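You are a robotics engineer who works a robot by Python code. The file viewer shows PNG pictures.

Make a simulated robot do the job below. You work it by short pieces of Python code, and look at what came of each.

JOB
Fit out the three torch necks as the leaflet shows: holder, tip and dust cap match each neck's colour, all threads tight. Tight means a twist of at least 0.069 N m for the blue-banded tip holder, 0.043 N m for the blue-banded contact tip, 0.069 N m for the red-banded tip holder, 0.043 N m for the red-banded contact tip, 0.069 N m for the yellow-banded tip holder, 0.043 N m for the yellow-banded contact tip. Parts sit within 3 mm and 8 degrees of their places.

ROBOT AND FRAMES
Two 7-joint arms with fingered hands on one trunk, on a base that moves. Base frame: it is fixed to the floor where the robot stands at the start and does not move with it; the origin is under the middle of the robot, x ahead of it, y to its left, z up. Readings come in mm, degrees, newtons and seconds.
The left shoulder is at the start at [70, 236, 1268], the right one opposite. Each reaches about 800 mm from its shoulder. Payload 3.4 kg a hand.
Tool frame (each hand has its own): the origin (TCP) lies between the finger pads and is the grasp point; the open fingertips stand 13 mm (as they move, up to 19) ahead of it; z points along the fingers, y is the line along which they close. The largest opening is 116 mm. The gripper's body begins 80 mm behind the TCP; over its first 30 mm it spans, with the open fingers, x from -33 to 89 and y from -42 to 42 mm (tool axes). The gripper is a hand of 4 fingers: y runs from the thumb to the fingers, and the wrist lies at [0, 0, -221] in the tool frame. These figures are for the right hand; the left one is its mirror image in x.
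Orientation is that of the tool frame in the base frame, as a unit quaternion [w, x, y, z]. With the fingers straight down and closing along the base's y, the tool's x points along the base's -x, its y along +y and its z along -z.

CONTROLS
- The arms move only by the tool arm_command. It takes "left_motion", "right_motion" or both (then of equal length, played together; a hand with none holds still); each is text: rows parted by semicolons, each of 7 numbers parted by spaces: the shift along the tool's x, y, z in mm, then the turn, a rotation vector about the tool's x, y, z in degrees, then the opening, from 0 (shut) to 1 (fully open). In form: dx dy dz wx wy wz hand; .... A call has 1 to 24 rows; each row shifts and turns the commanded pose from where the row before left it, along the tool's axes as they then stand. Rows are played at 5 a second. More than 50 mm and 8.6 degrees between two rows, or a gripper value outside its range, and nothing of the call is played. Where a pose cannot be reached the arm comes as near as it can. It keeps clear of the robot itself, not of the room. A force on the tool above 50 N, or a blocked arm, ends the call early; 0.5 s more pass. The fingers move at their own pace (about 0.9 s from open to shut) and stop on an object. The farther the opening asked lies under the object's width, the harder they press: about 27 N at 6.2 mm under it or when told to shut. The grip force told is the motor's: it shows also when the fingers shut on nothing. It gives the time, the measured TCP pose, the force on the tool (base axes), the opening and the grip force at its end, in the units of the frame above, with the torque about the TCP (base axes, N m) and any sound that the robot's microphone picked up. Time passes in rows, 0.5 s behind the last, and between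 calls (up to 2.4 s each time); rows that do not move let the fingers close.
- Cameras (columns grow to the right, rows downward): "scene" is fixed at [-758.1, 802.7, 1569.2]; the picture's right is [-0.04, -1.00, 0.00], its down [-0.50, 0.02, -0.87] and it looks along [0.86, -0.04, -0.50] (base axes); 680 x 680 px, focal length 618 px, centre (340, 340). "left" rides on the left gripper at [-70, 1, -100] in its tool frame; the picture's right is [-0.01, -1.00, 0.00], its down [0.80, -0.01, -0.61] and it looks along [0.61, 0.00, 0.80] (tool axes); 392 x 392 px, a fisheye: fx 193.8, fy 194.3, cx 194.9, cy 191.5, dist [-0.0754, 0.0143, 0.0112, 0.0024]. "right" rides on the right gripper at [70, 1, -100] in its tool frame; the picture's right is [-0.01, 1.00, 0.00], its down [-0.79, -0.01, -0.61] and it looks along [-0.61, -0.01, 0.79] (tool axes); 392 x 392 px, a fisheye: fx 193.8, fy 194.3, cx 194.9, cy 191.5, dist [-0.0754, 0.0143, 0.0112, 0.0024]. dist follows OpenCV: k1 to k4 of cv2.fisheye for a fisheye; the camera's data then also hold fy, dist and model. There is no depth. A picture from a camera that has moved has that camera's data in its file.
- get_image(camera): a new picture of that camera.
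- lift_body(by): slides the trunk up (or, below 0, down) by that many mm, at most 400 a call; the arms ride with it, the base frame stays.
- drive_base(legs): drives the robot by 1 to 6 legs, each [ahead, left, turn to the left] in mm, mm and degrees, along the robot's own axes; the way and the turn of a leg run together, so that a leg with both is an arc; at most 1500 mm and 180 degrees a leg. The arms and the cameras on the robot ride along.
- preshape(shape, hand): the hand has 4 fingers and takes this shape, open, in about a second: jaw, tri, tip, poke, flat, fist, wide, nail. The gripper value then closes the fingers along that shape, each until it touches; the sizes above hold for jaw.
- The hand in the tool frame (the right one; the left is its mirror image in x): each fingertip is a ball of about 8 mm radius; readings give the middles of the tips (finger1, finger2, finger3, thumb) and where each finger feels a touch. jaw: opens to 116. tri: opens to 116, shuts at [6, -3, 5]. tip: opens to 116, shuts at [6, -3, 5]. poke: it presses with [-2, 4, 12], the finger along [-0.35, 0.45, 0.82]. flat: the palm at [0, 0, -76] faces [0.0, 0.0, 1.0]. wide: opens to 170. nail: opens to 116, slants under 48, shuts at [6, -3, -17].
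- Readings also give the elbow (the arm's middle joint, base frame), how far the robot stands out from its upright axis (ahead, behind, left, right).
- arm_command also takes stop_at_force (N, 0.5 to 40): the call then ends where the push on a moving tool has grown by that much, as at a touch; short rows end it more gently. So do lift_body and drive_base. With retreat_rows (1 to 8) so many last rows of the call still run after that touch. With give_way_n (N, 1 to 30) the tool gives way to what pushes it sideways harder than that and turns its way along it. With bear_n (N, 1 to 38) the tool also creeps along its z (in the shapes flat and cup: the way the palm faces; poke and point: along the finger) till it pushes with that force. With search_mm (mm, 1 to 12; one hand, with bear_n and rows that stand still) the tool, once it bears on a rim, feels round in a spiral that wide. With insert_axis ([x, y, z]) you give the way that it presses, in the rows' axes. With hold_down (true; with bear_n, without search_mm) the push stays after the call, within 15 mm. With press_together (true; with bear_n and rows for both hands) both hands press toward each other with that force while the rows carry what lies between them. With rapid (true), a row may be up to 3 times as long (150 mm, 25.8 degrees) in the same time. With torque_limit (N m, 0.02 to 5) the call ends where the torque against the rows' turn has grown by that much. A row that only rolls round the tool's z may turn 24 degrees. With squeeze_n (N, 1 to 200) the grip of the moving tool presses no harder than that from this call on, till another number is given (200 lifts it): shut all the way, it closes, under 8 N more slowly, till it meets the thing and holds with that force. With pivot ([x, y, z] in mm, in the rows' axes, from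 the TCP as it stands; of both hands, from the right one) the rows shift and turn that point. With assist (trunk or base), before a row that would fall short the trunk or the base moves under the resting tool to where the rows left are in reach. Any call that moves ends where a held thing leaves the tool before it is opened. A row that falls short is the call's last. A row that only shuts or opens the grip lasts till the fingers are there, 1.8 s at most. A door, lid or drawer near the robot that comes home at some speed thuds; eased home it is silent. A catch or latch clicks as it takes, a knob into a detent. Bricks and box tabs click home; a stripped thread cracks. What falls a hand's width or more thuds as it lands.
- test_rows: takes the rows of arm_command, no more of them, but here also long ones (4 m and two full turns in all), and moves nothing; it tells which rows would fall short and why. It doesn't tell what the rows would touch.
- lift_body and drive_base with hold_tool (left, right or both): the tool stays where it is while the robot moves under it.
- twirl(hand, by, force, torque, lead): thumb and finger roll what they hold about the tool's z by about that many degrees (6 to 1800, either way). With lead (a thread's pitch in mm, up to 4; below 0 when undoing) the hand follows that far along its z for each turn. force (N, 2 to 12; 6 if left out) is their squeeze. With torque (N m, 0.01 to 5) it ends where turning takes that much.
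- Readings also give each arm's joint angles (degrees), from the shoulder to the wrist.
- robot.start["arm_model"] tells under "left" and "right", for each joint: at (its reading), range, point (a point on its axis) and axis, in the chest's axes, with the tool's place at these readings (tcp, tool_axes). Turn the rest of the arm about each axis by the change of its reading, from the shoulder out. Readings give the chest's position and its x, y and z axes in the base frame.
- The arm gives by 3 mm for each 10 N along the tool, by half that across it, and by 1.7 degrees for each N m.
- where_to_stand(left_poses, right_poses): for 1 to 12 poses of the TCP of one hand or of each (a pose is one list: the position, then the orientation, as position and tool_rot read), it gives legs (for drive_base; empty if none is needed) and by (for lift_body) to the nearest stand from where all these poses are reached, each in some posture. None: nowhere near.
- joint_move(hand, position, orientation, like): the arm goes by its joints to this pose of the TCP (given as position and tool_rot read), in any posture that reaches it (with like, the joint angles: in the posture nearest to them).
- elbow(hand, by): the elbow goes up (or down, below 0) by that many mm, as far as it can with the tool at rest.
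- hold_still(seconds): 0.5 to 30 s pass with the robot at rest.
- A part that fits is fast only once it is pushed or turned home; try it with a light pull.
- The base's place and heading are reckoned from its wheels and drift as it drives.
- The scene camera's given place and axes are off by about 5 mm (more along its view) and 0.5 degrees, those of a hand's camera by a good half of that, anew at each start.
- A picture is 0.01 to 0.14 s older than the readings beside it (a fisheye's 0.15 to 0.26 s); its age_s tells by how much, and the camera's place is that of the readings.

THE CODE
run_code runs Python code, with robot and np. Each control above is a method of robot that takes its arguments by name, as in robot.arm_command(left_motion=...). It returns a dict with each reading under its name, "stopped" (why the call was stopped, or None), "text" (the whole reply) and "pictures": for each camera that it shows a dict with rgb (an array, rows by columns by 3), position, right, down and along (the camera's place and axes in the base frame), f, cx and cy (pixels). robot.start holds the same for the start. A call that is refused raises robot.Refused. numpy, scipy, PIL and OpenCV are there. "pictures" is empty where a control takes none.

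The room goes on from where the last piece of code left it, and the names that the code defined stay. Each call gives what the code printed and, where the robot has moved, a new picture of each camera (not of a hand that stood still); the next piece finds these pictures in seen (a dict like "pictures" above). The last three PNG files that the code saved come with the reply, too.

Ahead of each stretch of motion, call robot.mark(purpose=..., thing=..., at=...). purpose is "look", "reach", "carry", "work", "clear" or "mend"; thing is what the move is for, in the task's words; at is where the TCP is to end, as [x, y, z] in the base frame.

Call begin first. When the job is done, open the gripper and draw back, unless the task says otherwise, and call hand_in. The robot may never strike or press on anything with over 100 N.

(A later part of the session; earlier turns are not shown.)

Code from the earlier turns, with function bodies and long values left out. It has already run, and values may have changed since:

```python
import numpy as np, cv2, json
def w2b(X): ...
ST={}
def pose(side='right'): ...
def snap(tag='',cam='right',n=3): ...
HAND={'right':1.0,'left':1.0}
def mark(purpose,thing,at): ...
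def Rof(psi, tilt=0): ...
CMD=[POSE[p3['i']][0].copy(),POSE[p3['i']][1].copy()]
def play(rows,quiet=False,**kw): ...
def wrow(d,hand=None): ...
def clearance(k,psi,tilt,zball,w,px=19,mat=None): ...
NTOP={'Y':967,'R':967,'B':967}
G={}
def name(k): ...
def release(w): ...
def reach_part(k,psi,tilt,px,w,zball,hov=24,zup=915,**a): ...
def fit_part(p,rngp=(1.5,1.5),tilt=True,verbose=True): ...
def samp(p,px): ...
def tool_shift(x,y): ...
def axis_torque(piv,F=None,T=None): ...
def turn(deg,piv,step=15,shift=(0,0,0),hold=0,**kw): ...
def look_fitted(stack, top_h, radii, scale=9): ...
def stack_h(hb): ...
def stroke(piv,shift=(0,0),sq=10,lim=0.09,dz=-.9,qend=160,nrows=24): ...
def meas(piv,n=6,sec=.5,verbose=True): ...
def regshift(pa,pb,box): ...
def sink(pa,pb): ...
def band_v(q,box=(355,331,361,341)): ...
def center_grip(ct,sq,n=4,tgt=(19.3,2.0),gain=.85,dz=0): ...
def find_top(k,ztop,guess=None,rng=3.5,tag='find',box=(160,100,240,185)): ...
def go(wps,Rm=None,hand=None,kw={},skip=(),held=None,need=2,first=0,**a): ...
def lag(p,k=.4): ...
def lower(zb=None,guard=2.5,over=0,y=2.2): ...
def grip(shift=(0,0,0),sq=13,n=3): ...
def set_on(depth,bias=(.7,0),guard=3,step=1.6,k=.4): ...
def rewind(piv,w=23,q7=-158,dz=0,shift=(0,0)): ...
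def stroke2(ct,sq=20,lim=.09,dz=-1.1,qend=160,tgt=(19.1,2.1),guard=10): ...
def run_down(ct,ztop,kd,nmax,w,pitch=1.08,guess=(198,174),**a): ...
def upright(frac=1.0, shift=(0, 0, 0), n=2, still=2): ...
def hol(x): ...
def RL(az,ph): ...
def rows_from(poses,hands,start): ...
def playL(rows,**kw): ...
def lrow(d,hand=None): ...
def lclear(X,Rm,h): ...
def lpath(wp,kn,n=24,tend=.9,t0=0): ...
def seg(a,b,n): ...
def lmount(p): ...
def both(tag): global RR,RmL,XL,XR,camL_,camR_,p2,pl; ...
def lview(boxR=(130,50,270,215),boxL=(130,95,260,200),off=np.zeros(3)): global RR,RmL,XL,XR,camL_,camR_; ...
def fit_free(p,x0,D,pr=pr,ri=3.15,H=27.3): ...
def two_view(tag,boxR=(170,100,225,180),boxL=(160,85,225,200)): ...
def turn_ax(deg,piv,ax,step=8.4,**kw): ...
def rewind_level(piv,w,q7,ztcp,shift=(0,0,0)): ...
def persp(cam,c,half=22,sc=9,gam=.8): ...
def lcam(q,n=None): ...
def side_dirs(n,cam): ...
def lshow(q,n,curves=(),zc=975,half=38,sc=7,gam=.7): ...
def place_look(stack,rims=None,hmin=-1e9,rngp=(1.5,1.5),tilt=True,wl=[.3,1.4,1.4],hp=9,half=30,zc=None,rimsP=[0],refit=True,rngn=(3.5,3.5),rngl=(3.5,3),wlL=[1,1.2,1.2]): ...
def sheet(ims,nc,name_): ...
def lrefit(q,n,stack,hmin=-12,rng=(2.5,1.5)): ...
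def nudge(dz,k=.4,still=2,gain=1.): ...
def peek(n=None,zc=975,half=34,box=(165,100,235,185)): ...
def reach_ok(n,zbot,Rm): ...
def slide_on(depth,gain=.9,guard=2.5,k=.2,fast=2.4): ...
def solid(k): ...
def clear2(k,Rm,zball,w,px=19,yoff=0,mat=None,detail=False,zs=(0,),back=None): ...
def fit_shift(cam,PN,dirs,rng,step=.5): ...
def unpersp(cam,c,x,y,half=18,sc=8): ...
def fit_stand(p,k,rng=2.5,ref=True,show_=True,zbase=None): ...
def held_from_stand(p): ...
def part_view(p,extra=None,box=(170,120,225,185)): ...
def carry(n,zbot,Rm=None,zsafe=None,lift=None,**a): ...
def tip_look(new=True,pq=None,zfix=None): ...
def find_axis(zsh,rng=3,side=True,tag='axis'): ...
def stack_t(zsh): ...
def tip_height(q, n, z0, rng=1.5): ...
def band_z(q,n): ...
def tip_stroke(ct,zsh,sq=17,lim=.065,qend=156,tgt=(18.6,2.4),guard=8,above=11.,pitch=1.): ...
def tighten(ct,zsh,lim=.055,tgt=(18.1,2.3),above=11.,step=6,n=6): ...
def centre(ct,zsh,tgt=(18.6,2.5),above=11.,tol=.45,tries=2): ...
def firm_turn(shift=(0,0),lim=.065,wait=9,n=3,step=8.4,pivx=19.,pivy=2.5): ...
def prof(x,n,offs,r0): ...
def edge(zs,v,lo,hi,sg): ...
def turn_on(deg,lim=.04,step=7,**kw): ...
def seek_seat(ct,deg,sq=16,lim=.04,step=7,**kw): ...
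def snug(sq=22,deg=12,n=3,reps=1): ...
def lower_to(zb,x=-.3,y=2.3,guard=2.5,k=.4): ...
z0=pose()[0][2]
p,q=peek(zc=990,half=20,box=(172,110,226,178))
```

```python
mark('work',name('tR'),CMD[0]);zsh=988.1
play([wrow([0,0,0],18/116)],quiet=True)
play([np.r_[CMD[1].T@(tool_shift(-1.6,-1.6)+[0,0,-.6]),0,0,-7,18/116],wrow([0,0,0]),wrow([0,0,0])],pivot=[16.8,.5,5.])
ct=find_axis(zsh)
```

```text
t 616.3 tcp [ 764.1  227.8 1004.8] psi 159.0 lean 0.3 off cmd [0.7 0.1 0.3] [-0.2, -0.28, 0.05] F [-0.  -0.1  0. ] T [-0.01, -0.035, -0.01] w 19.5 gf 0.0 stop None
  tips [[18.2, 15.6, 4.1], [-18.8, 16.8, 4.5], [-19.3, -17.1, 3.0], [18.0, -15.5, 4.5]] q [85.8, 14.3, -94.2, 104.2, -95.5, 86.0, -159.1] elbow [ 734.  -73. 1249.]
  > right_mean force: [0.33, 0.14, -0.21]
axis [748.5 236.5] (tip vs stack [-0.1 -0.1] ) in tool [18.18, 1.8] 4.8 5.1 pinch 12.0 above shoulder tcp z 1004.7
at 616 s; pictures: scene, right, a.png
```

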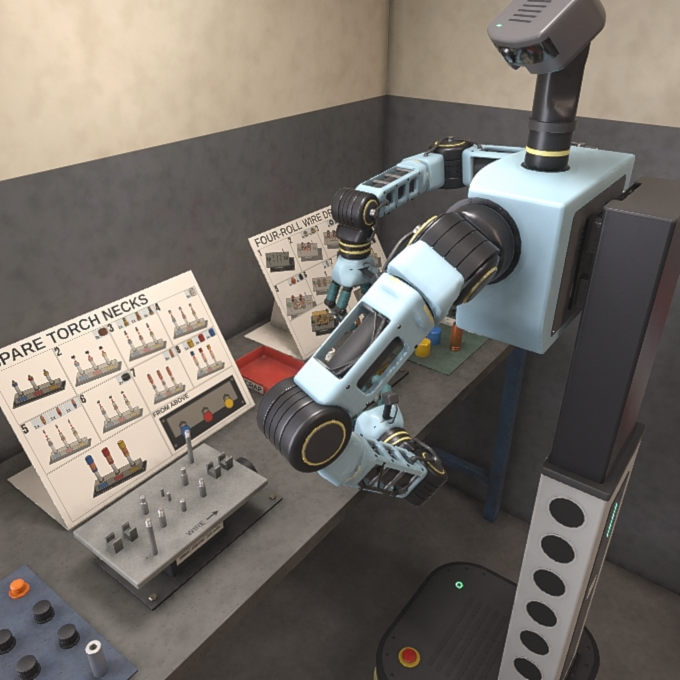

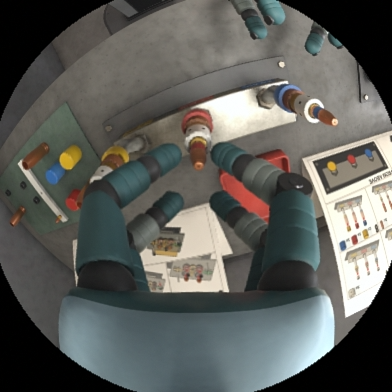

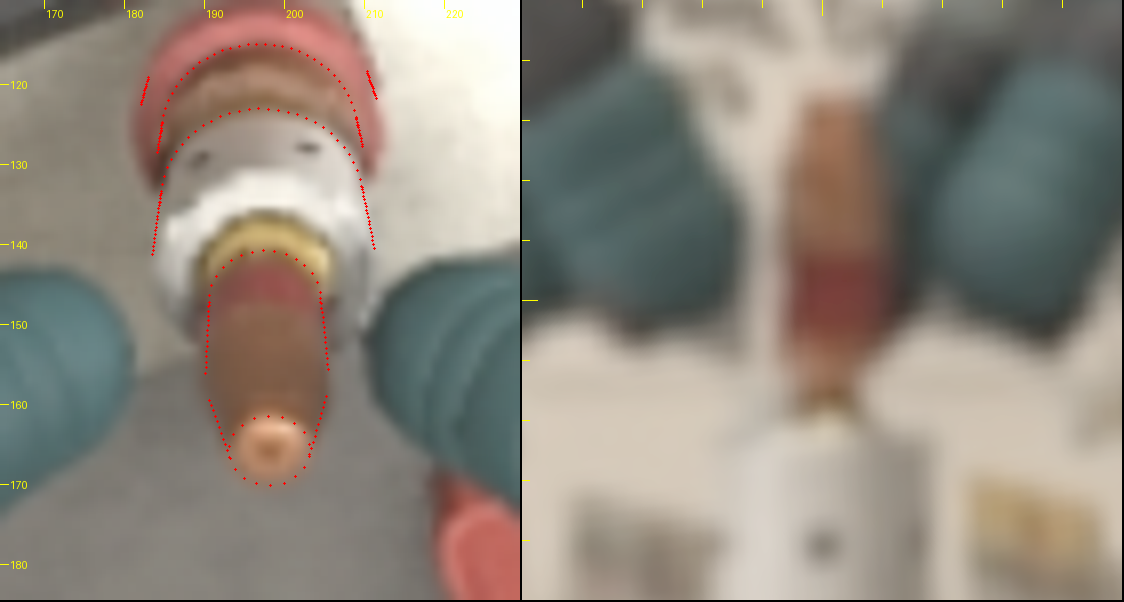

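```python
def first_stroke(piv,shift=None,qend=160):
    mv=[wrow(shift),wrow([0,0,0])] if shift is not None else []
    if mv or HAND['right']>0:
        play(mv+[wrow([0,0,0],0)]*3,squeeze_n=10,quiet=True);print('gf',ST['right_gripper_force'],ST.get('right_touch'),pose()[1].T@w2b(ST['right_force']))
    G['piv']=piv;q0=ST['right_joint angles'][6];deg=(qend-q0)/2
    for i in range(2):
        t=ST.get('right_touch')
        if not t or t[0] is None or t[3] is None: raise RuntimeError('no hold')
        r=turn(deg,piv,step=8.5,bear_n=2.5,squeeze_n=10)
        if r['stopped']: break
    G['turned']=ST['right_joint angles'][6]-q0;print('turned',G['turned'],[l for l in ST['text'].split('\n') if 'allow' in l]);return r
r=first_stroke(np.array([18.6,2.3,10.]),tool_shift(-.5,-.5)+[0,0,-.8])
if not r['stopped']:
    zsh-=.88;rewind(G['piv'],w=18,q7=-161,dz=-1.2);ct=find_axis(zsh)
```

```text
gf 9.9 [[17.7, 8.2, 3.9], None, None, [18.5, -1.9, 4.1]] [ 0.4 -1.5 -0.4]
  (cmd was [ 728.6  238.4 1003.7] )
t 622.8 tcp [ 730.7  238.7 1002. ] psi 359.6 lean -0.2 off cmd [0. 0. 0.] [-0.1, -0.21, 0.1] F [ 0.3 -0.3  2.1] T [-0.018, -0.041, -0.01] w 1.9 gf 10.2 stop None
  tips [[19.0, 13.3, 4.3], [-19.0, 5.6, 3.5], [-18.8, -5.6, 2.6], [17.5, -8.1, 4.5]] q [78.9, 12.5, -89.4, 108.9, -101.1, 91.9, 6.3] elbow [ 733.  -66. 1218.]
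  > right_touch: [[18.1, 8.4, 4.8], -, -, [19.3, -1.9, 3.8]]
  axis at [749.4 236.3 992.1] part bottom z 985.0 torque about axis -0.005 F tool [ 0.3  0.3 -2.1]
  (cmd was [ 767.6  240.4 1002. ] )
t 627.2 tcp [ 766.9  240.5 1001.2] psi 199.8 lean 0.0 off cmd [0. 0. 0.] [-0.14, -0.08, -0.1] F [ 0.5 -1.5  1.2] T [-0.052, 0.048, 0.01] w 2.1 gf 10.1 stop None
  tips [[19.0, 13.3, 4.3], [-19.0, 5.6, 3.5], [-18.8, -5.6, 2.6], [17.5, -8.1, 4.5]] q [68.9, 10.8, -79.1, 101.5, -109.5, 100.4, 156.8] elbow [ 717.  -59. 1178.]
  > right_touch: [[18.3, 7.0, 4.3], -, -, [19.1, -1.8, 4.7]]
  axis at [748.6 236.3 991.2] part bottom z 984.1 torque about axis -0.020 F tool [ 0.1 -1.6 -1.2]
turned 315.9 ["right joints allow a turn about the tool's z of: [20.0, -330.0]"]
rewound: tcp [765.3 226.  998.7] off cmd [ 0.4 -1.1 -1.3] q7 -157.8 F [0.6 0.7 0.3] None
axis [748.2 236.1] (tip vs stack [ 0.  -0.1] ) in tool [19.95, 2.83] 5.0 5.2 pinch 8.1 above shoulder tcp z 999.9
at 633 s; pictures: scene, right, a.png
```

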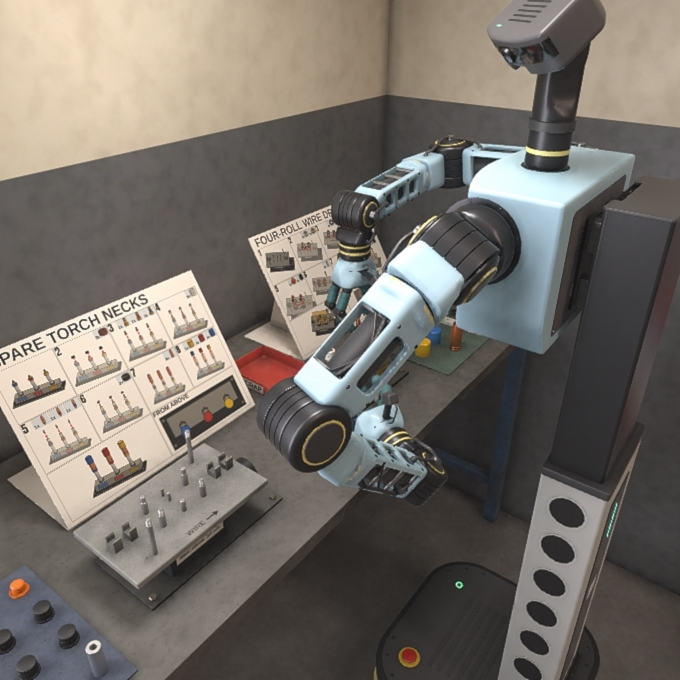

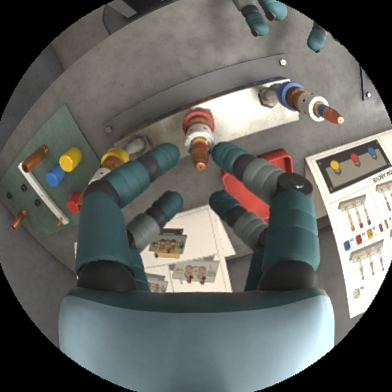

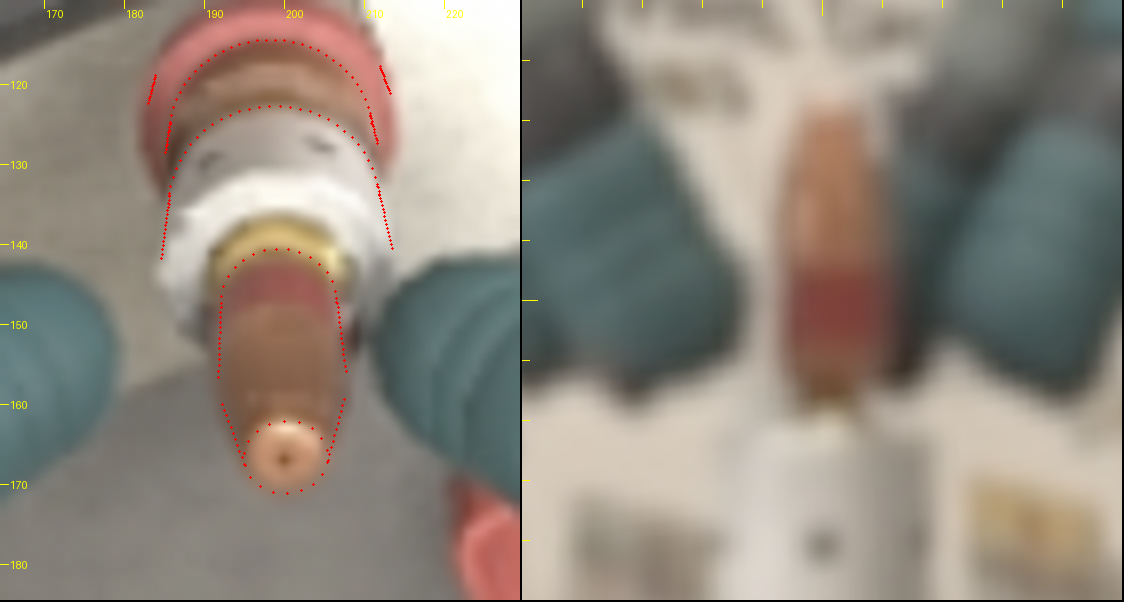

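```python
def run_tip(ct,zsh,n):
    for i in range(n):
        r=tip_stroke(ct,zsh,sq=13,lim=.07,qend=163,tgt=(18.6,2.5),above=995.3-zsh,pitch=.6)
        if r['stopped']: return r,ct,zsh
        zsh-=.89;rewind(G['piv'],w=18,q7=-161,dz=-.4);ct=find_axis(zsh)
        if abs(ct[0]-18.6)>2.8 or abs(ct[1]-2.4)>2.8: print('off');return r,ct,zsh
    return r,ct,zsh
r,ct,zsh=run_tip(ct,zsh,3);print(zsh,G['turned'])
```

```text
shift [1.1 0.3] 0 gripped: gf 12.9 touch [[18.4, 6.3, 4.8], None, None, [17.9, -3.4, 4.5]] F tool [ 0.1 -0.5 -0.4] tcp z 999.2
t 640.5 tcp [766.1 240.3 998.7] psi 197.1 lean 0.3 off cmd [ 0.2 -0.2 -0.8] [0.04, -0.25, -0.23] F [ 1.7 -0.9  0.7] T [-0.003, -0.028, 0.04] w 1.1 gf 13.7 stop None
  tips [[18.7, 10.6, 5.3], [-18.5, 5.2, 3.4], [-18.5, -6.2, 4.0], [17.6, -7.2, 4.5]] q [68.8, 11.0, -79.4, 101.8, -109.6, 100.0, 159.7] elbow [ 720.  -58. 1177.]
  > right_touch: [[18.9, 5.9, 5.1], -, -, [18.5, -3.4, 4.6]]
  turned in all 633 axis at [747.6 236.7 990.6] torque about axis 0.017 F tool [-1.3 -1.4 -0.7]
rewound: tcp [764.2 228.2 999.2] off cmd [0.1 0.3 0.1] q7 -157.4 F [ 0.1 -0.2 -0.1] None
axis [748.1 236.4] (tip vs stack [-0.1 -0. ] ) in tool [17.45, 1.94] 4.7 4.9 pinch 8.2 above shoulder tcp z 999.1
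shift [-0.9 -0.4] 0 gripped: gf 12.8 touch [[18.5, 7.6, 4.4], None, None, [17.5, -2.2, 5.0]] F tool [ 1.  -1.  -0.8] tcp z 997.8
t 653.2 tcp [766.7 237.8 998.4] psi 197.0 lean 0.0 off cmd [-0.2 -1.7 -0.1] [-0.14, -0.08, -0.49] F [-2.9 -0.1 -0.4] T [-0.004, -0.042, -0.01] w 0.0 gf 12.8 stop None
  tips [[18.4, 11.8, 5.6], [-19.4, 4.2, 3.6], [-19.4, -6.6, 4.4], [18.4, -7.7, 4.6]] q [69.5, 11.2, -80.0, 101.4, -108.9, 99.3, 159.5] elbow [ 722.  -61. 1182.]
  > right_touch: [[18.0, 6.8, 5.2], -, -, [19.3, -1.5, 5.3]]
  turned in all 950 axis at [748.3 234.8 990.4] torque about axis -0.003 F tool [2.8 0.8 0.4]
rewound: tcp [764.7 226.7 999.4] off cmd [-0.  -0.4  1.3] q7 -157.7 F [-0.3 -0.6 -0.5] None
axis [747.7 236.9] (tip vs stack [-0.  -0.1] ) in tool [18.65, 3.47] 5.0 5.1 pinch 9.4 above shoulder tcp z 999.4
shift [0.  0.8] 0 gripped: gf 6.1 touch [[17.5, 7.3, 4.9], None, None, [17.7, -3.3, 4.0]] F tool [1.3 0.4 0.3] tcp z 999.0
t 666.5 tcp [765.5 239.6 997.9] psi 197.1 lean 0.1 off cmd [-1.6 -0.7  0.3] [-0.03, -0.11, -0.23] F [-1.9 -2.7 -0.2] T [0.022, 0.005, 0.06] w 0.5 gf 13.3 stop None
  tips [[20.4, 12.1, 4.7], [-19.0, 5.9, 3.6], [-18.9, -3.7, 4.1], [19.4, -8.0, 4.0]] q [70.6, 11.2, -81.0, 101.4, -108.0, 98.3, 159.9] elbow [ 719.  -62. 1185.]
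  > right_touch: [[19.1, 7.2, 5.6], -, -, [18.9, -3.7, 4.4]]
  turned in all 1268 axis at [747.  236.4 989.9] torque about axis 0.016 F tool [ 2.6 -2.1  0.2]
rewound: tcp [ 764.2  229.  1000.1] off cmd [-0.9  1.   2.9] q7 -158.0 F [-0.3  0.5 -0.5] None
axis [748.3 237.3] (tip vs stack [ 0.1 -0.2] ) in tool [17.49, 1.82] 4.8 5.0 pinch 11.2 above shoulder tcp z 1000.2
984.5500000000001 1267.6000000000001
at 672 s; pictures: scene, a.png
```

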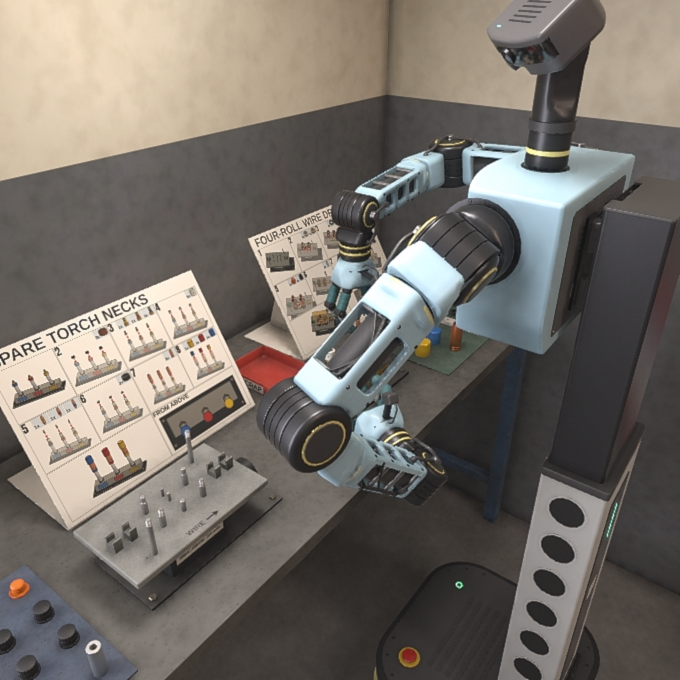

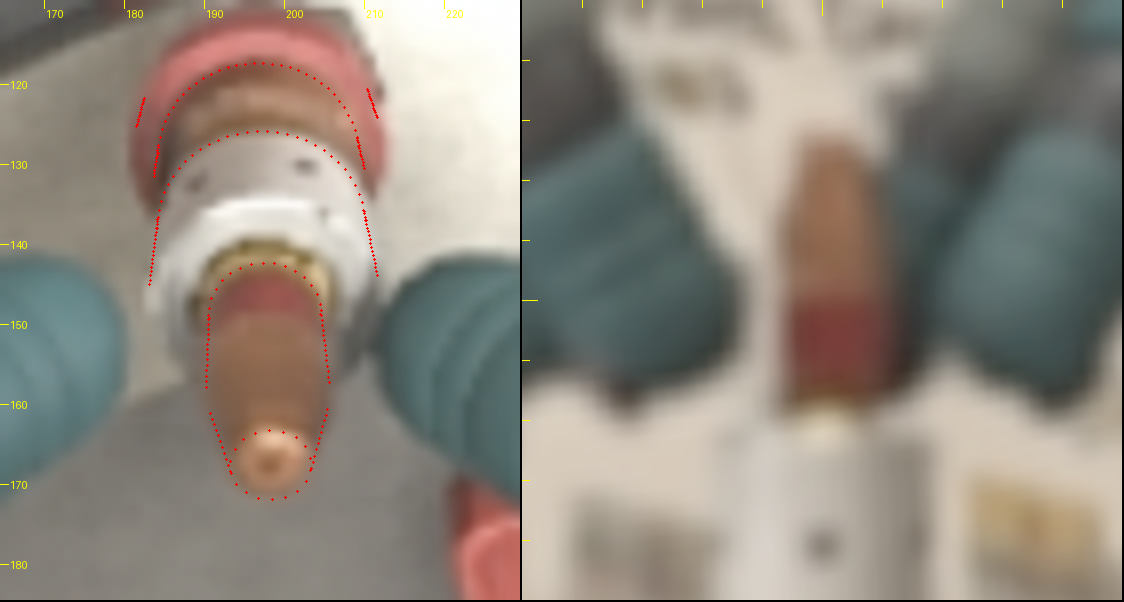

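```python
def last_stroke(ct,zsh):
    r=tip_stroke(ct,zsh,sq=14,lim=.06,qend=40,tgt=(18.7,2.5),above=995.3-zsh,pitch=.4)
    if r['stopped']: return r
    return turn_on(166-ST['right_joint angles'][6],lim=.04,step=7,stop_at_force=6)
r=last_stroke(ct,zsh)
```

```text
shift [-1.  -0.5] 0 gripped: gf 13.4 touch [[18.7, 7.5, 5.0], None, None, [18.2, -3.3, 4.1]] F tool [-0.4 -1.   0.4] tcp z 997.9
t 679.2 tcp [736.5 248.3 998.2] psi 320.1 lean -0.0 off cmd [-0.  -1.4  1.2] [0.08, -0.08, -0.05] F [-1.7 -0.4 -1. ] T [0.036, 0.004, 0.05] w 1.2 gf 13.9 stop None
  tips [[18.6, 12.2, 6.1], [-18.4, 6.0, 4.4], [-18.9, -4.2, 4.3], [17.7, -8.0, 4.2]] q [78.5, 10.5, -89.4, 105.7, -101.5, 91.5, 44.7] elbow [ 732.  -56. 1216.]
  > right_touch: [[17.6, 6.7, 5.5], -, -, [18.2, -2.4, 3.7]]
  turned in all 1470 axis at [749.3 234.6 990.2] torque about axis 0.079 F tool [-1.1  1.4  1. ]
  (cmd was [767.6 239.9 996.8] )
t 682.8 tcp [ 765.7  251.5 1000.5] psi 230.5 lean 0.7 off cmd [0. 0. 0.] [0.0, 0.0, 0.0] F [4.2 4.9 0.6] T [-0.01, -0.035, -0.03] w 0.8 gf 13.8 stop stopped in row 15 (right hand): the force on the tool changed by as much as was asked; the commanded pose now lies on the row's line, as far along as the tool got
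  tips [[19.5, 10.5, 4.4], [-18.4, 6.0, 4.4], [-18.9, -4.2, 4.3], [17.9, -7.7, 3.6]] q [73.6, 9.9, -83.9, 100.8, -105.8, 95.4, 128.2] elbow [ 728.  -54. 1199.]
  > right_touch: [[21.7, 6.2, 4.3], -, -, [21.3, -1.7, 4.2]]
  > stopped in row 15 (right hand): the force on the tool changed by as much as was asked; the commanded pose now lies on the row's line, as far along as the tool got
turned 83.5, in all 1554 axis torque -0.018 F tool [-6.4 -0.1 -0.5]
at 683 s; pictures: scene, right
```

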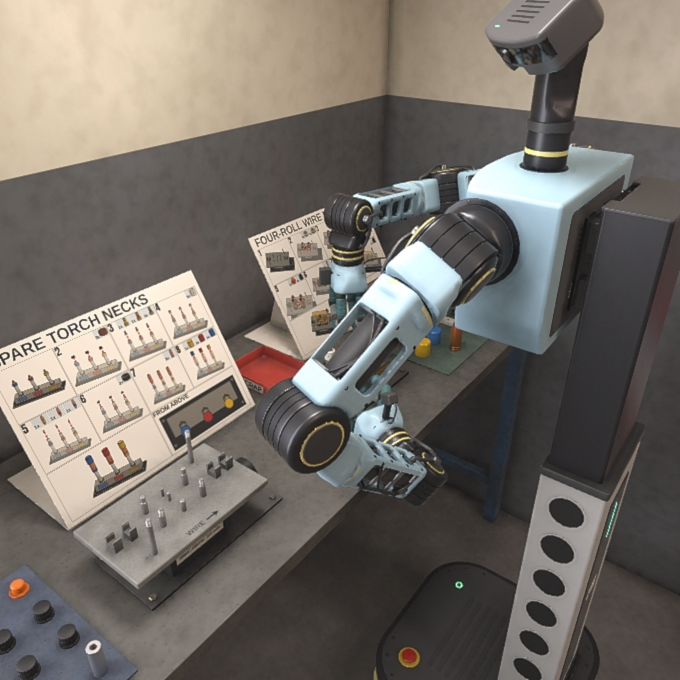

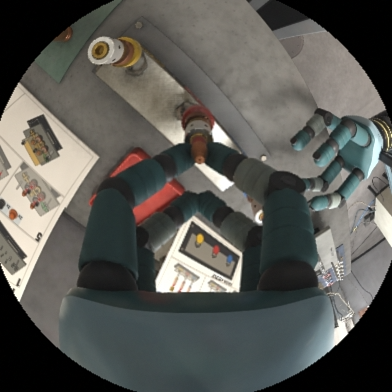

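```python
zsh=983.8;rewind(np.array([20.5,2.4,8]),w=19,q7=40);CMD[0]=pose()[0];ct=find_axis(zsh,rng=4);ct=centre(ct,zsh,tgt=(18.7,2.5),tries=2,tol=.6,above=11.3)
if abs(ct[0]-18.7)<.9 and abs(ct[1]-2.5)<1.2:
    r=seek_seat(ct,70,stop_at_force=5)
    if r['stopped'] and 'torque' in r['stopped'] and abs((pose()[1].T@w2b(ST['right_force']))[0])<2.5:
        snug(22,12,3,1);meas(G['piv'],n=2)
```

```text
rewound: tcp [732.8 252.1 998.6] off cmd [-4.2 -0.4 -1.7] q7 45.7 F [0.6 0.8 0.3] None
axis [747.  237.3] (tip vs stack [-0.3  0.3] ) in tool [21.07, 2.84] 4.4 5.0 pinch 10.6 above shoulder tcp z 998.9
axis [747.6 236.9] (tip vs stack [-0.4  0.2] ) in tool [18.25, 3.1] 4.3 5.2 pinch 11.1 above shoulder tcp z 999.4
gf 16.1 touch [[18.7, 7.1, 3.7], None, None, [19.4, -2.7, 4.2]] mean F [-0.1 -0.8 -0.1]
  (cmd was [755.8 251.8 998.6] )
t 691.8 tcp [746.9 254.4 998.5] psi 282.8 lean 0.2 off cmd [0. 0. 0.] [0.0, 0.0, 0.0] F [ 0.9 -1.1  0.6] T [0.042, -0.004, 0.11] w 1.7 gf 16.2 stop stopped in row 7 (right hand): the torque grew by the amount asked; the commanded pose is now the measured one
  tips [[18.8, 11.2, 4.5], [-18.6, 5.2, 4.0], [-18.9, -5.6, 4.2], [16.5, -6.7, 4.2]] q [77.0, 9.6, -87.7, 102.8, -102.5, 92.6, 79.5] elbow [ 728.  -53. 1212.]
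  > right_touch: [[17.7, 7.2, 3.9], -, -, [18.0, -2.3, 3.7]]
  > stopped in row 7 (right hand): the torque grew by the amount asked; the commanded pose is now the measured one
turned 34.1, in all 1588 axis torque 0.095 F tool [ 1.2 -0.6 -0.6]
turned 10.5 gf 21.5 Tz 0.090 axis torque 0.099 F tool [ 3.2  1.  -1.1] [[17.1, 8.3, 3.9], None, None, [16.5, -1.9, 3.7]] None []
axis torque [0.063, 0.075] mean 0.069 Ftool [2.48, 0.63, -1.17] gf 22.4
at 694 s; pictures: scene, right, a.png
```

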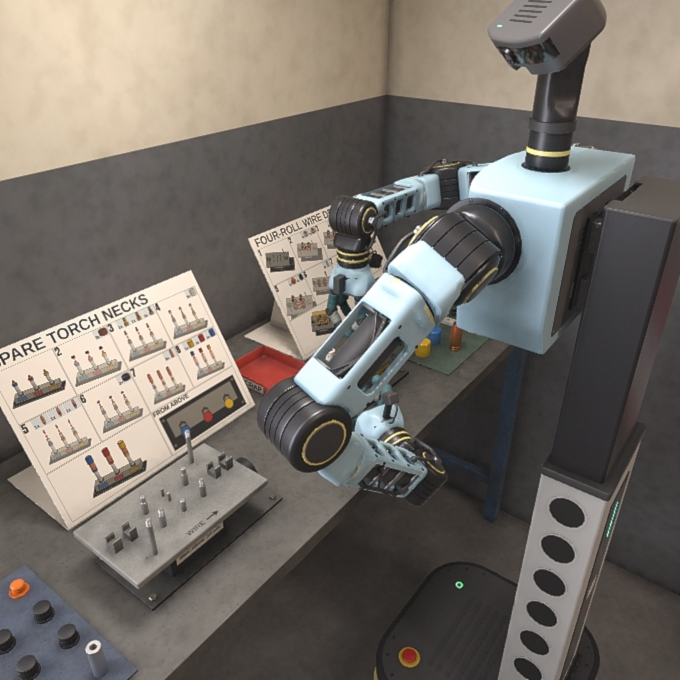

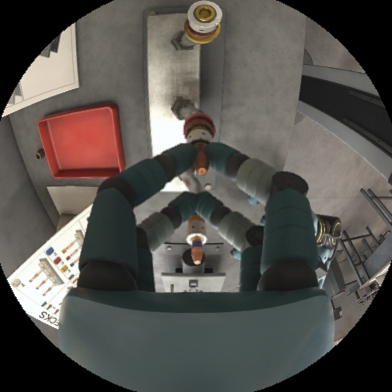

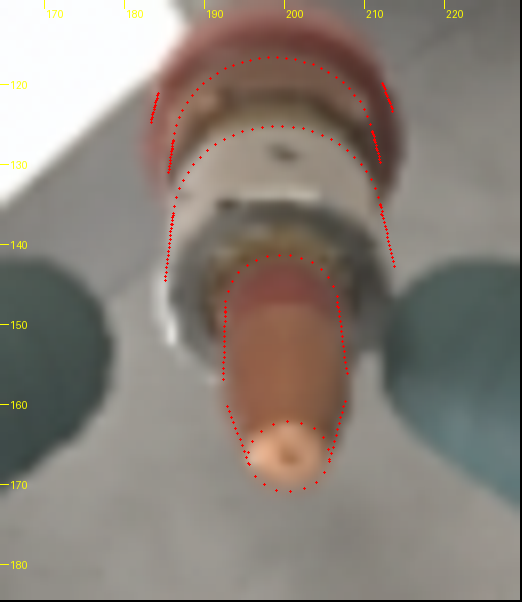

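```python
NTOP['R']=1008.5
release(19)
print(clearance('tY',405,0,845,18))
p=reach_part('tY',405,0,19,18,845,hov=27,zup=935,first=3)
b=fit_stand(p,'tY',ref=False)
if np.abs(G['off']).max()<4:
    lower_to(844.7,x=-.2,y=1.2);p=snap('at tY',n=4);fit_stand(p,'tY')
```

```text
(np.float64(31.26468707454794), 'blk1')
rows 22 clear 22.9 ('R', 3)
t 701.5 tcp [ 824.  -186.7  875.5] psi 45.3 lean 0.1 off cmd [ 3.   1.  -1.5] [0.01, 0.11, 0.25] F [ 0.2 -0.1 -0.2] T [0.014, -0.001, -0.01] w 18.0 gf 0.1 stop None
  tips [[18.6, 17.0, 4.7], [-19.0, 17.3, 5.8], [-19.0, -17.6, 4.1], [17.9, -17.6, 5.2]] q [64.5, 71.5, -90.3, 96.1, -101.2, 66.7, -108.9] elbow [ 563. -286. 1223.]
  > right_mean force: [0.14, -0.02, -0.02]
tY seen [ 835.7 -174.7  857.2] vs map [ 1.2 -0.5] radii [2.7] score 4.7 pinch [ 837.3 -173.   870.3]
tY at [ 835.7 -173.3  833. ] vs map [1.2 0.9] 5.3 | from pinch: x -1.30 y -0.93 pinch z 871.0
move [ -1.1   1.2 -26.3] lag [ 2.9  1.1 -1.6]
t 703.3 tcp [ 822.9 -185.   849.6] psi 45.3 lean 0.1 off cmd [ 1.3  0.8 -0.1] [0.01, 0.11, 0.25] F [-0.1 -0.3  0.2] T [-0.03, -0.011, 0.02] w 18.0 gf 0.2 stop None
  tips [[18.6, 17.0, 4.7], [-19.0, 17.3, 5.8], [-19.0, -17.6, 4.1], [17.9, -17.6, 5.2]] q [62.0, 69.5, -91.2, 93.3, -102.3, 63.3, -108.9] elbow [ 568. -280. 1212.]
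  > right_mean force: [0.55, 0.06, 0.04]
tY at [ 835.2 -173.1  833. ] vs map [0.7 1.1] 5.2 | from pinch: x -1.66 y 1.26 pinch z 845.8
at 703 s; pictures: scene, right, a.png
```

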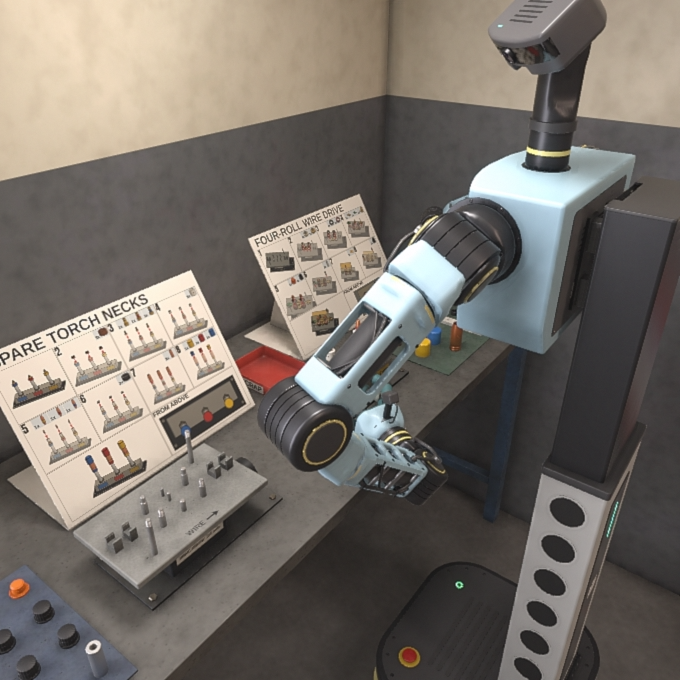

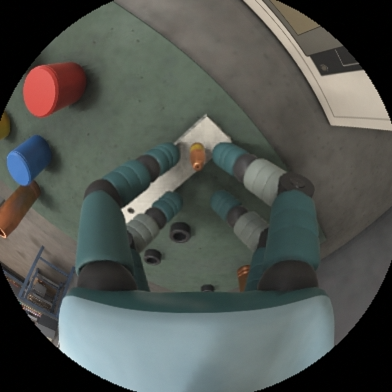

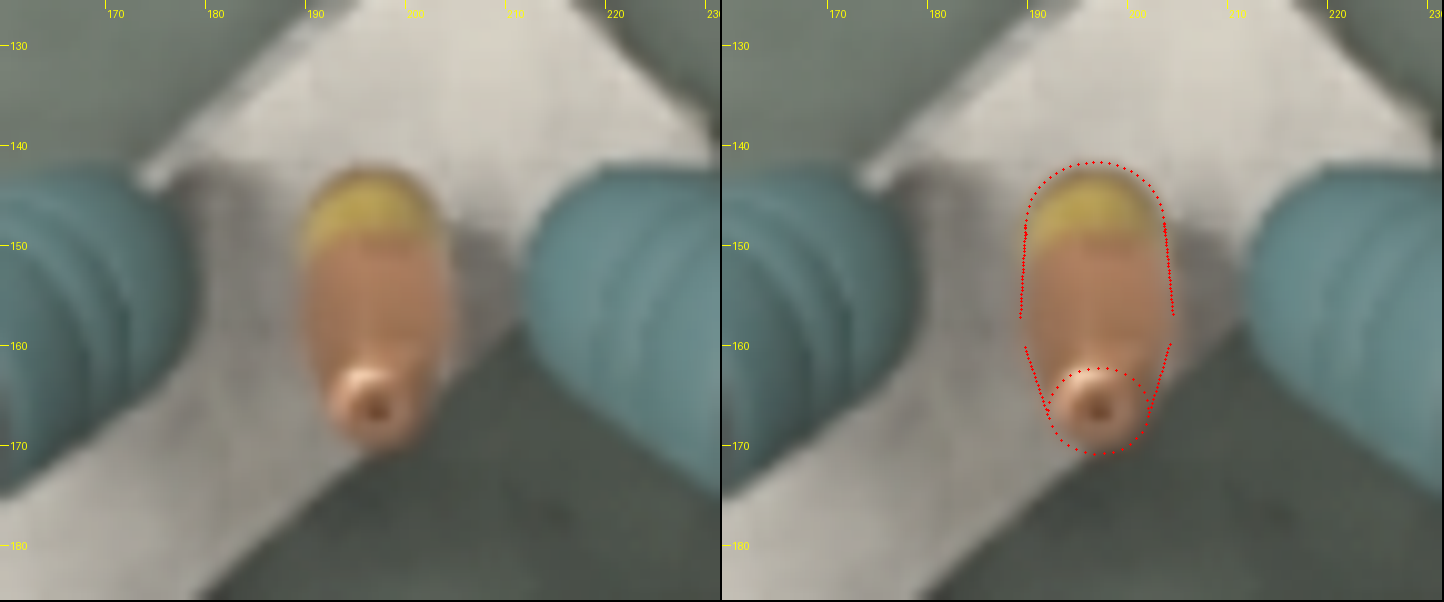

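```python
play([wrow(tool_shift(-1.4,0)),wrow([0,0,0]),wrow([0,0,0])],quiet=True);p=snap('at tY',n=4);fit_stand(p,'tY');print(pose()[0])
```

```text
tY at [ 834.8 -174.   833. ] vs map [0.3 0.2] 5.2 | from pinch: x -0.62 y 0.53 pinch z 845.2
[ 822.2 -187.7  849.6]
at 704 s; pictures: scene, a.png
```

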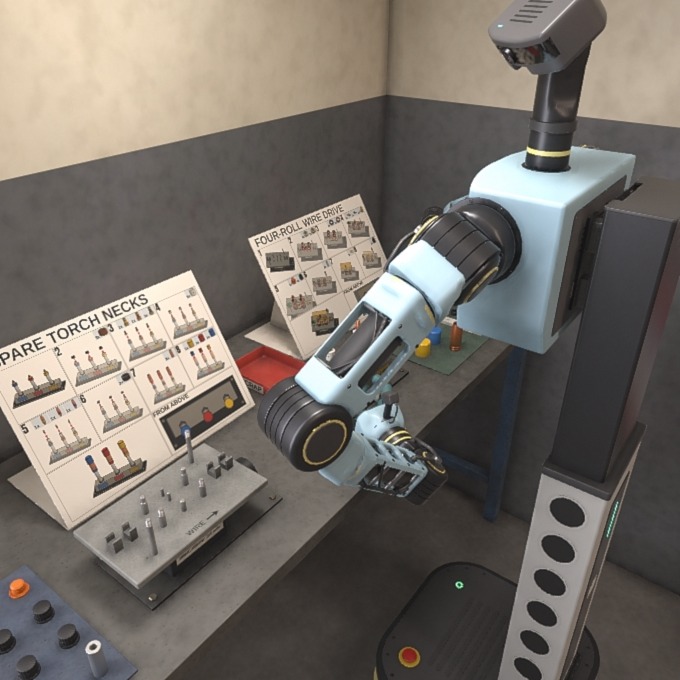

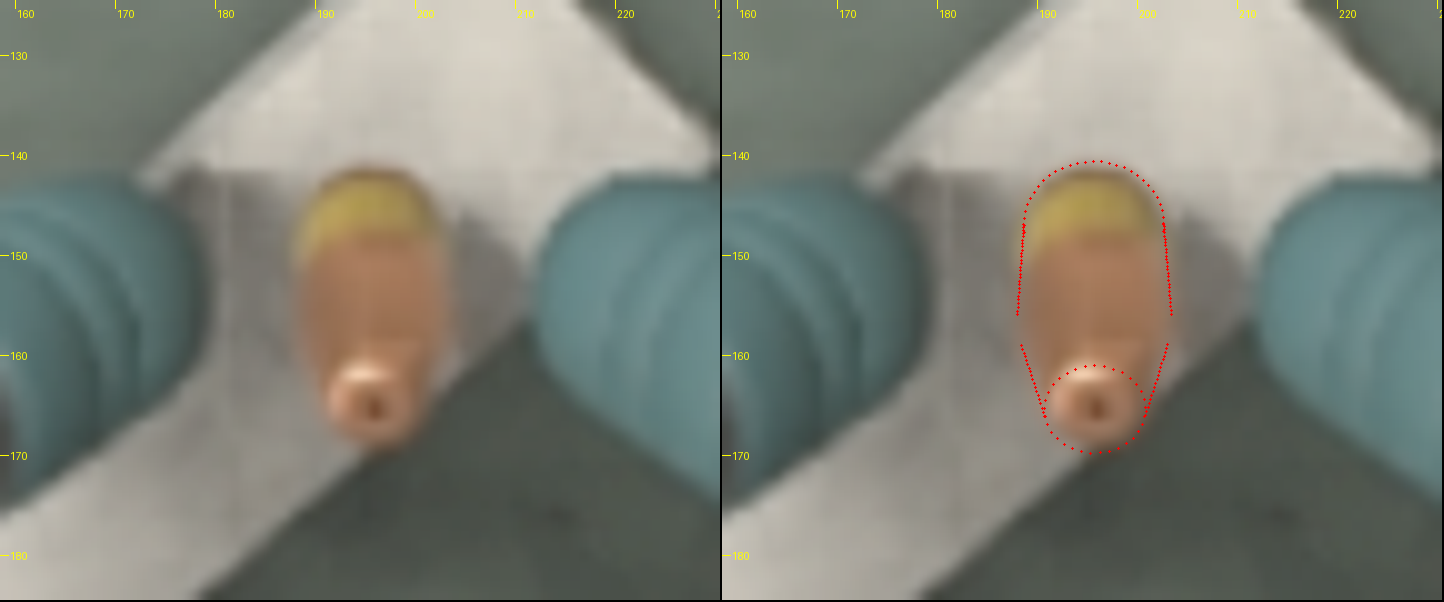

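```python
held_from_stand(p);G['bot']+=[.4,1.,0];G['top']+=[.4,1.,0]
play([wrow(tool_shift(-.45,-.5)),wrow([0,0,0])]+[wrow([0,0,0],0)]*3,squeeze_n=9);p=snap('grip tY',n=4);fit_part(p,(2,2))
sheet(part_view(p),2,'a.png')
```

```text
t 706.0 tcp [ 821.5 -188.3  849.7] psi 45.3 lean 0.1 off cmd [ 1.5 -1.5 -0. ] [0.01, 0.11, 0.25] F [ 0.3 -0.2 -0.1] T [0.028, -0.003, 0.03] w 0.0 gf 9.0 stop None
  tips [[19.0, 12.0, 5.3], [-19.0, 5.2, 3.9], [-18.7, -7.6, 4.2], [18.4, -7.8, 4.7]] q [61.9, 69.7, -91.2, 93.4, -102.3, 63.2, -109.0] elbow [ 567. -281. 1216.]
  > right_mean force: [0.02, 0.05, 0.06]
  > right_touch: [[18.4, 6.5, 4.8], -, -, [17.9, -1.9, 4.3]]
in hand: top [19.53, 2.79, -7.67] bot [18.71, 2.08, 16.51] tilt in tool [-1.9 -1.7] tilt in world [-2.6 -0.2] 4.8
at 706 s; pictures: scene, right, a.png
```

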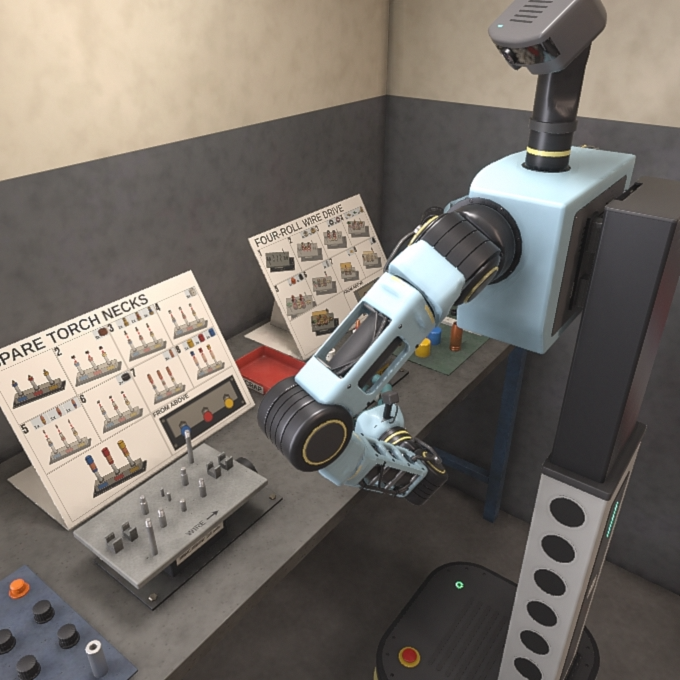

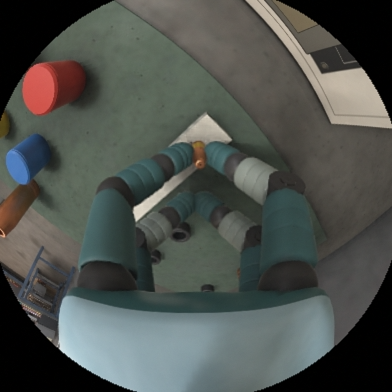

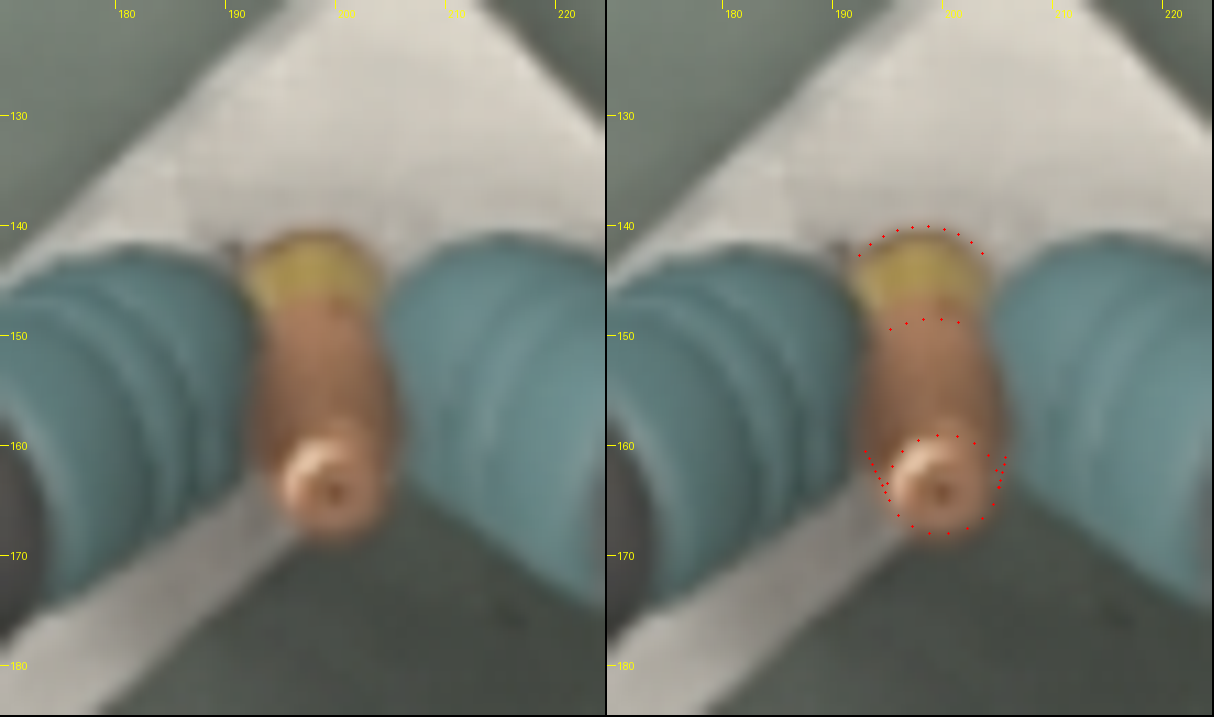

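```python
G['bot']=G['bot']+G['dn']*.5;G['top']=G['top']+G['dn']*.5;G['bot'][0]-=.2;G['top'][0]-=.2
carry('Y',996.,Rm=Rof(516),lift=925,zsafe=1012,turn=(.08,.94))
tip_look()
```

```text
rows 18 clear 10.6 ('Y', 17)
t 711.0 tcp [ 761.7  136.4 1013.7] psi 156.2 lean -0.2 off cmd [-1.2 -0.7  0.7] [0.23, 0.11, 0.21] F [-1.1  0.1 -0.9] T [0.05, 0.002, -0.01] w 0.0 gf 8.9 stop None
  tips [[19.0, 12.0, 5.3], [-19.0, 5.2, 3.9], [-18.7, -7.6, 4.2], [18.4, -7.8, 4.7]] q [80.0, 34.0, -86.6, 118.7, -98.3, 91.7, -162.1] elbow [ 700. -166. 1228.]
  > right_mean force: [-0.02, 0.06, -0.07]
  > right_touch: [[18.6, 6.9, 5.1], -, -, [18.7, -3.2, 5.0]]
left refit 0.02 0.36 -0.24
in hand: top [19.28, 2.49, -7.17] bot [20.33, 2.25, 17.01] tilt in tool [ 2.5 -0.6] tilt in world [-2.6  0.8] 5.5
right: stack [ 0.8 -0.4] bore + [-0.   0.1] err x -3.61 (corr -4.22) y 0.26 | left: err 0.68 (right says 2.46) dz 1.50 score 4.5 | stub end z 991.8 | joint [ 3.4 -1.4] tool -3.7 0.05
at 711 s; pictures: scene, right, a.png
```

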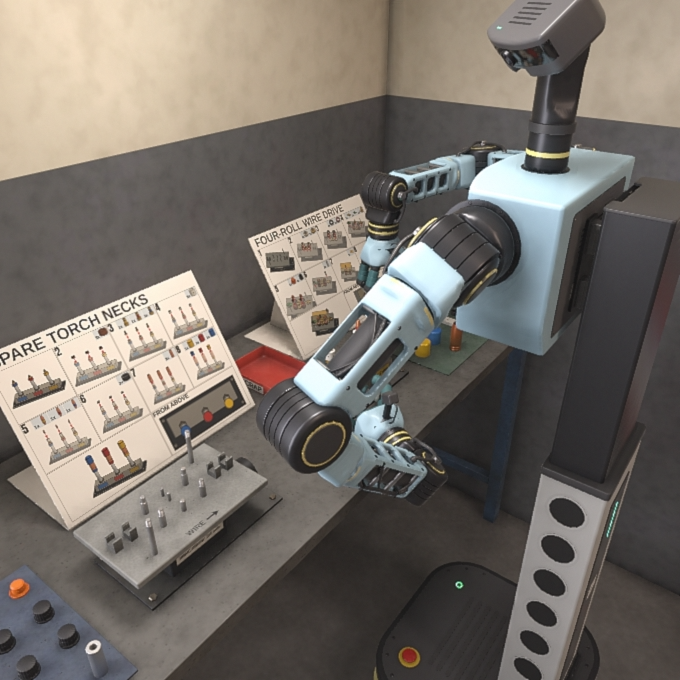

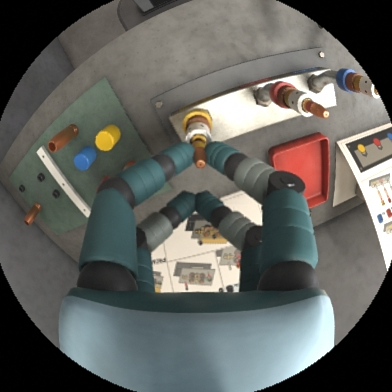

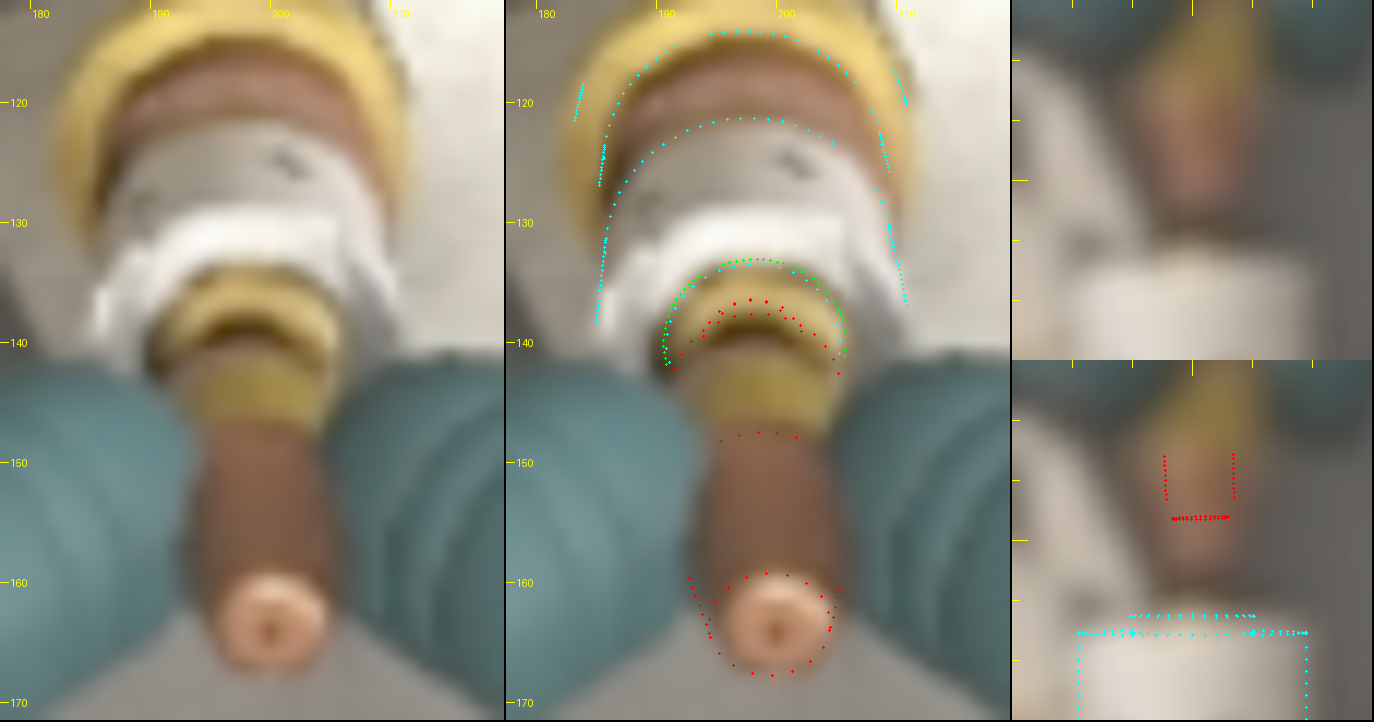

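```python
G['top']=np.array([19.2,2.75,-7.17]);G['bot']=np.array([18.5,2.1,17.0]);G['dn']=(G['bot']-G['top'])/np.linalg.norm(G['bot']-G['top'])
tip_look(False,pq=(G['p'],G['q']),zfix=-2.)
```

```text
left refit 0.24 0.0 -0.23
right: stack [ 0.8 -0.4] bore + [ 0.2 -0. ] err x -1.55 (corr -0.71) y 0.50 | left: err 0.55 (right says 0.80) dz 0.51 score 4.6 | stub end z 988.3 | joint [0.8 0.2] tool -0.64 0.47
at 711 s; pictures: a.png
```

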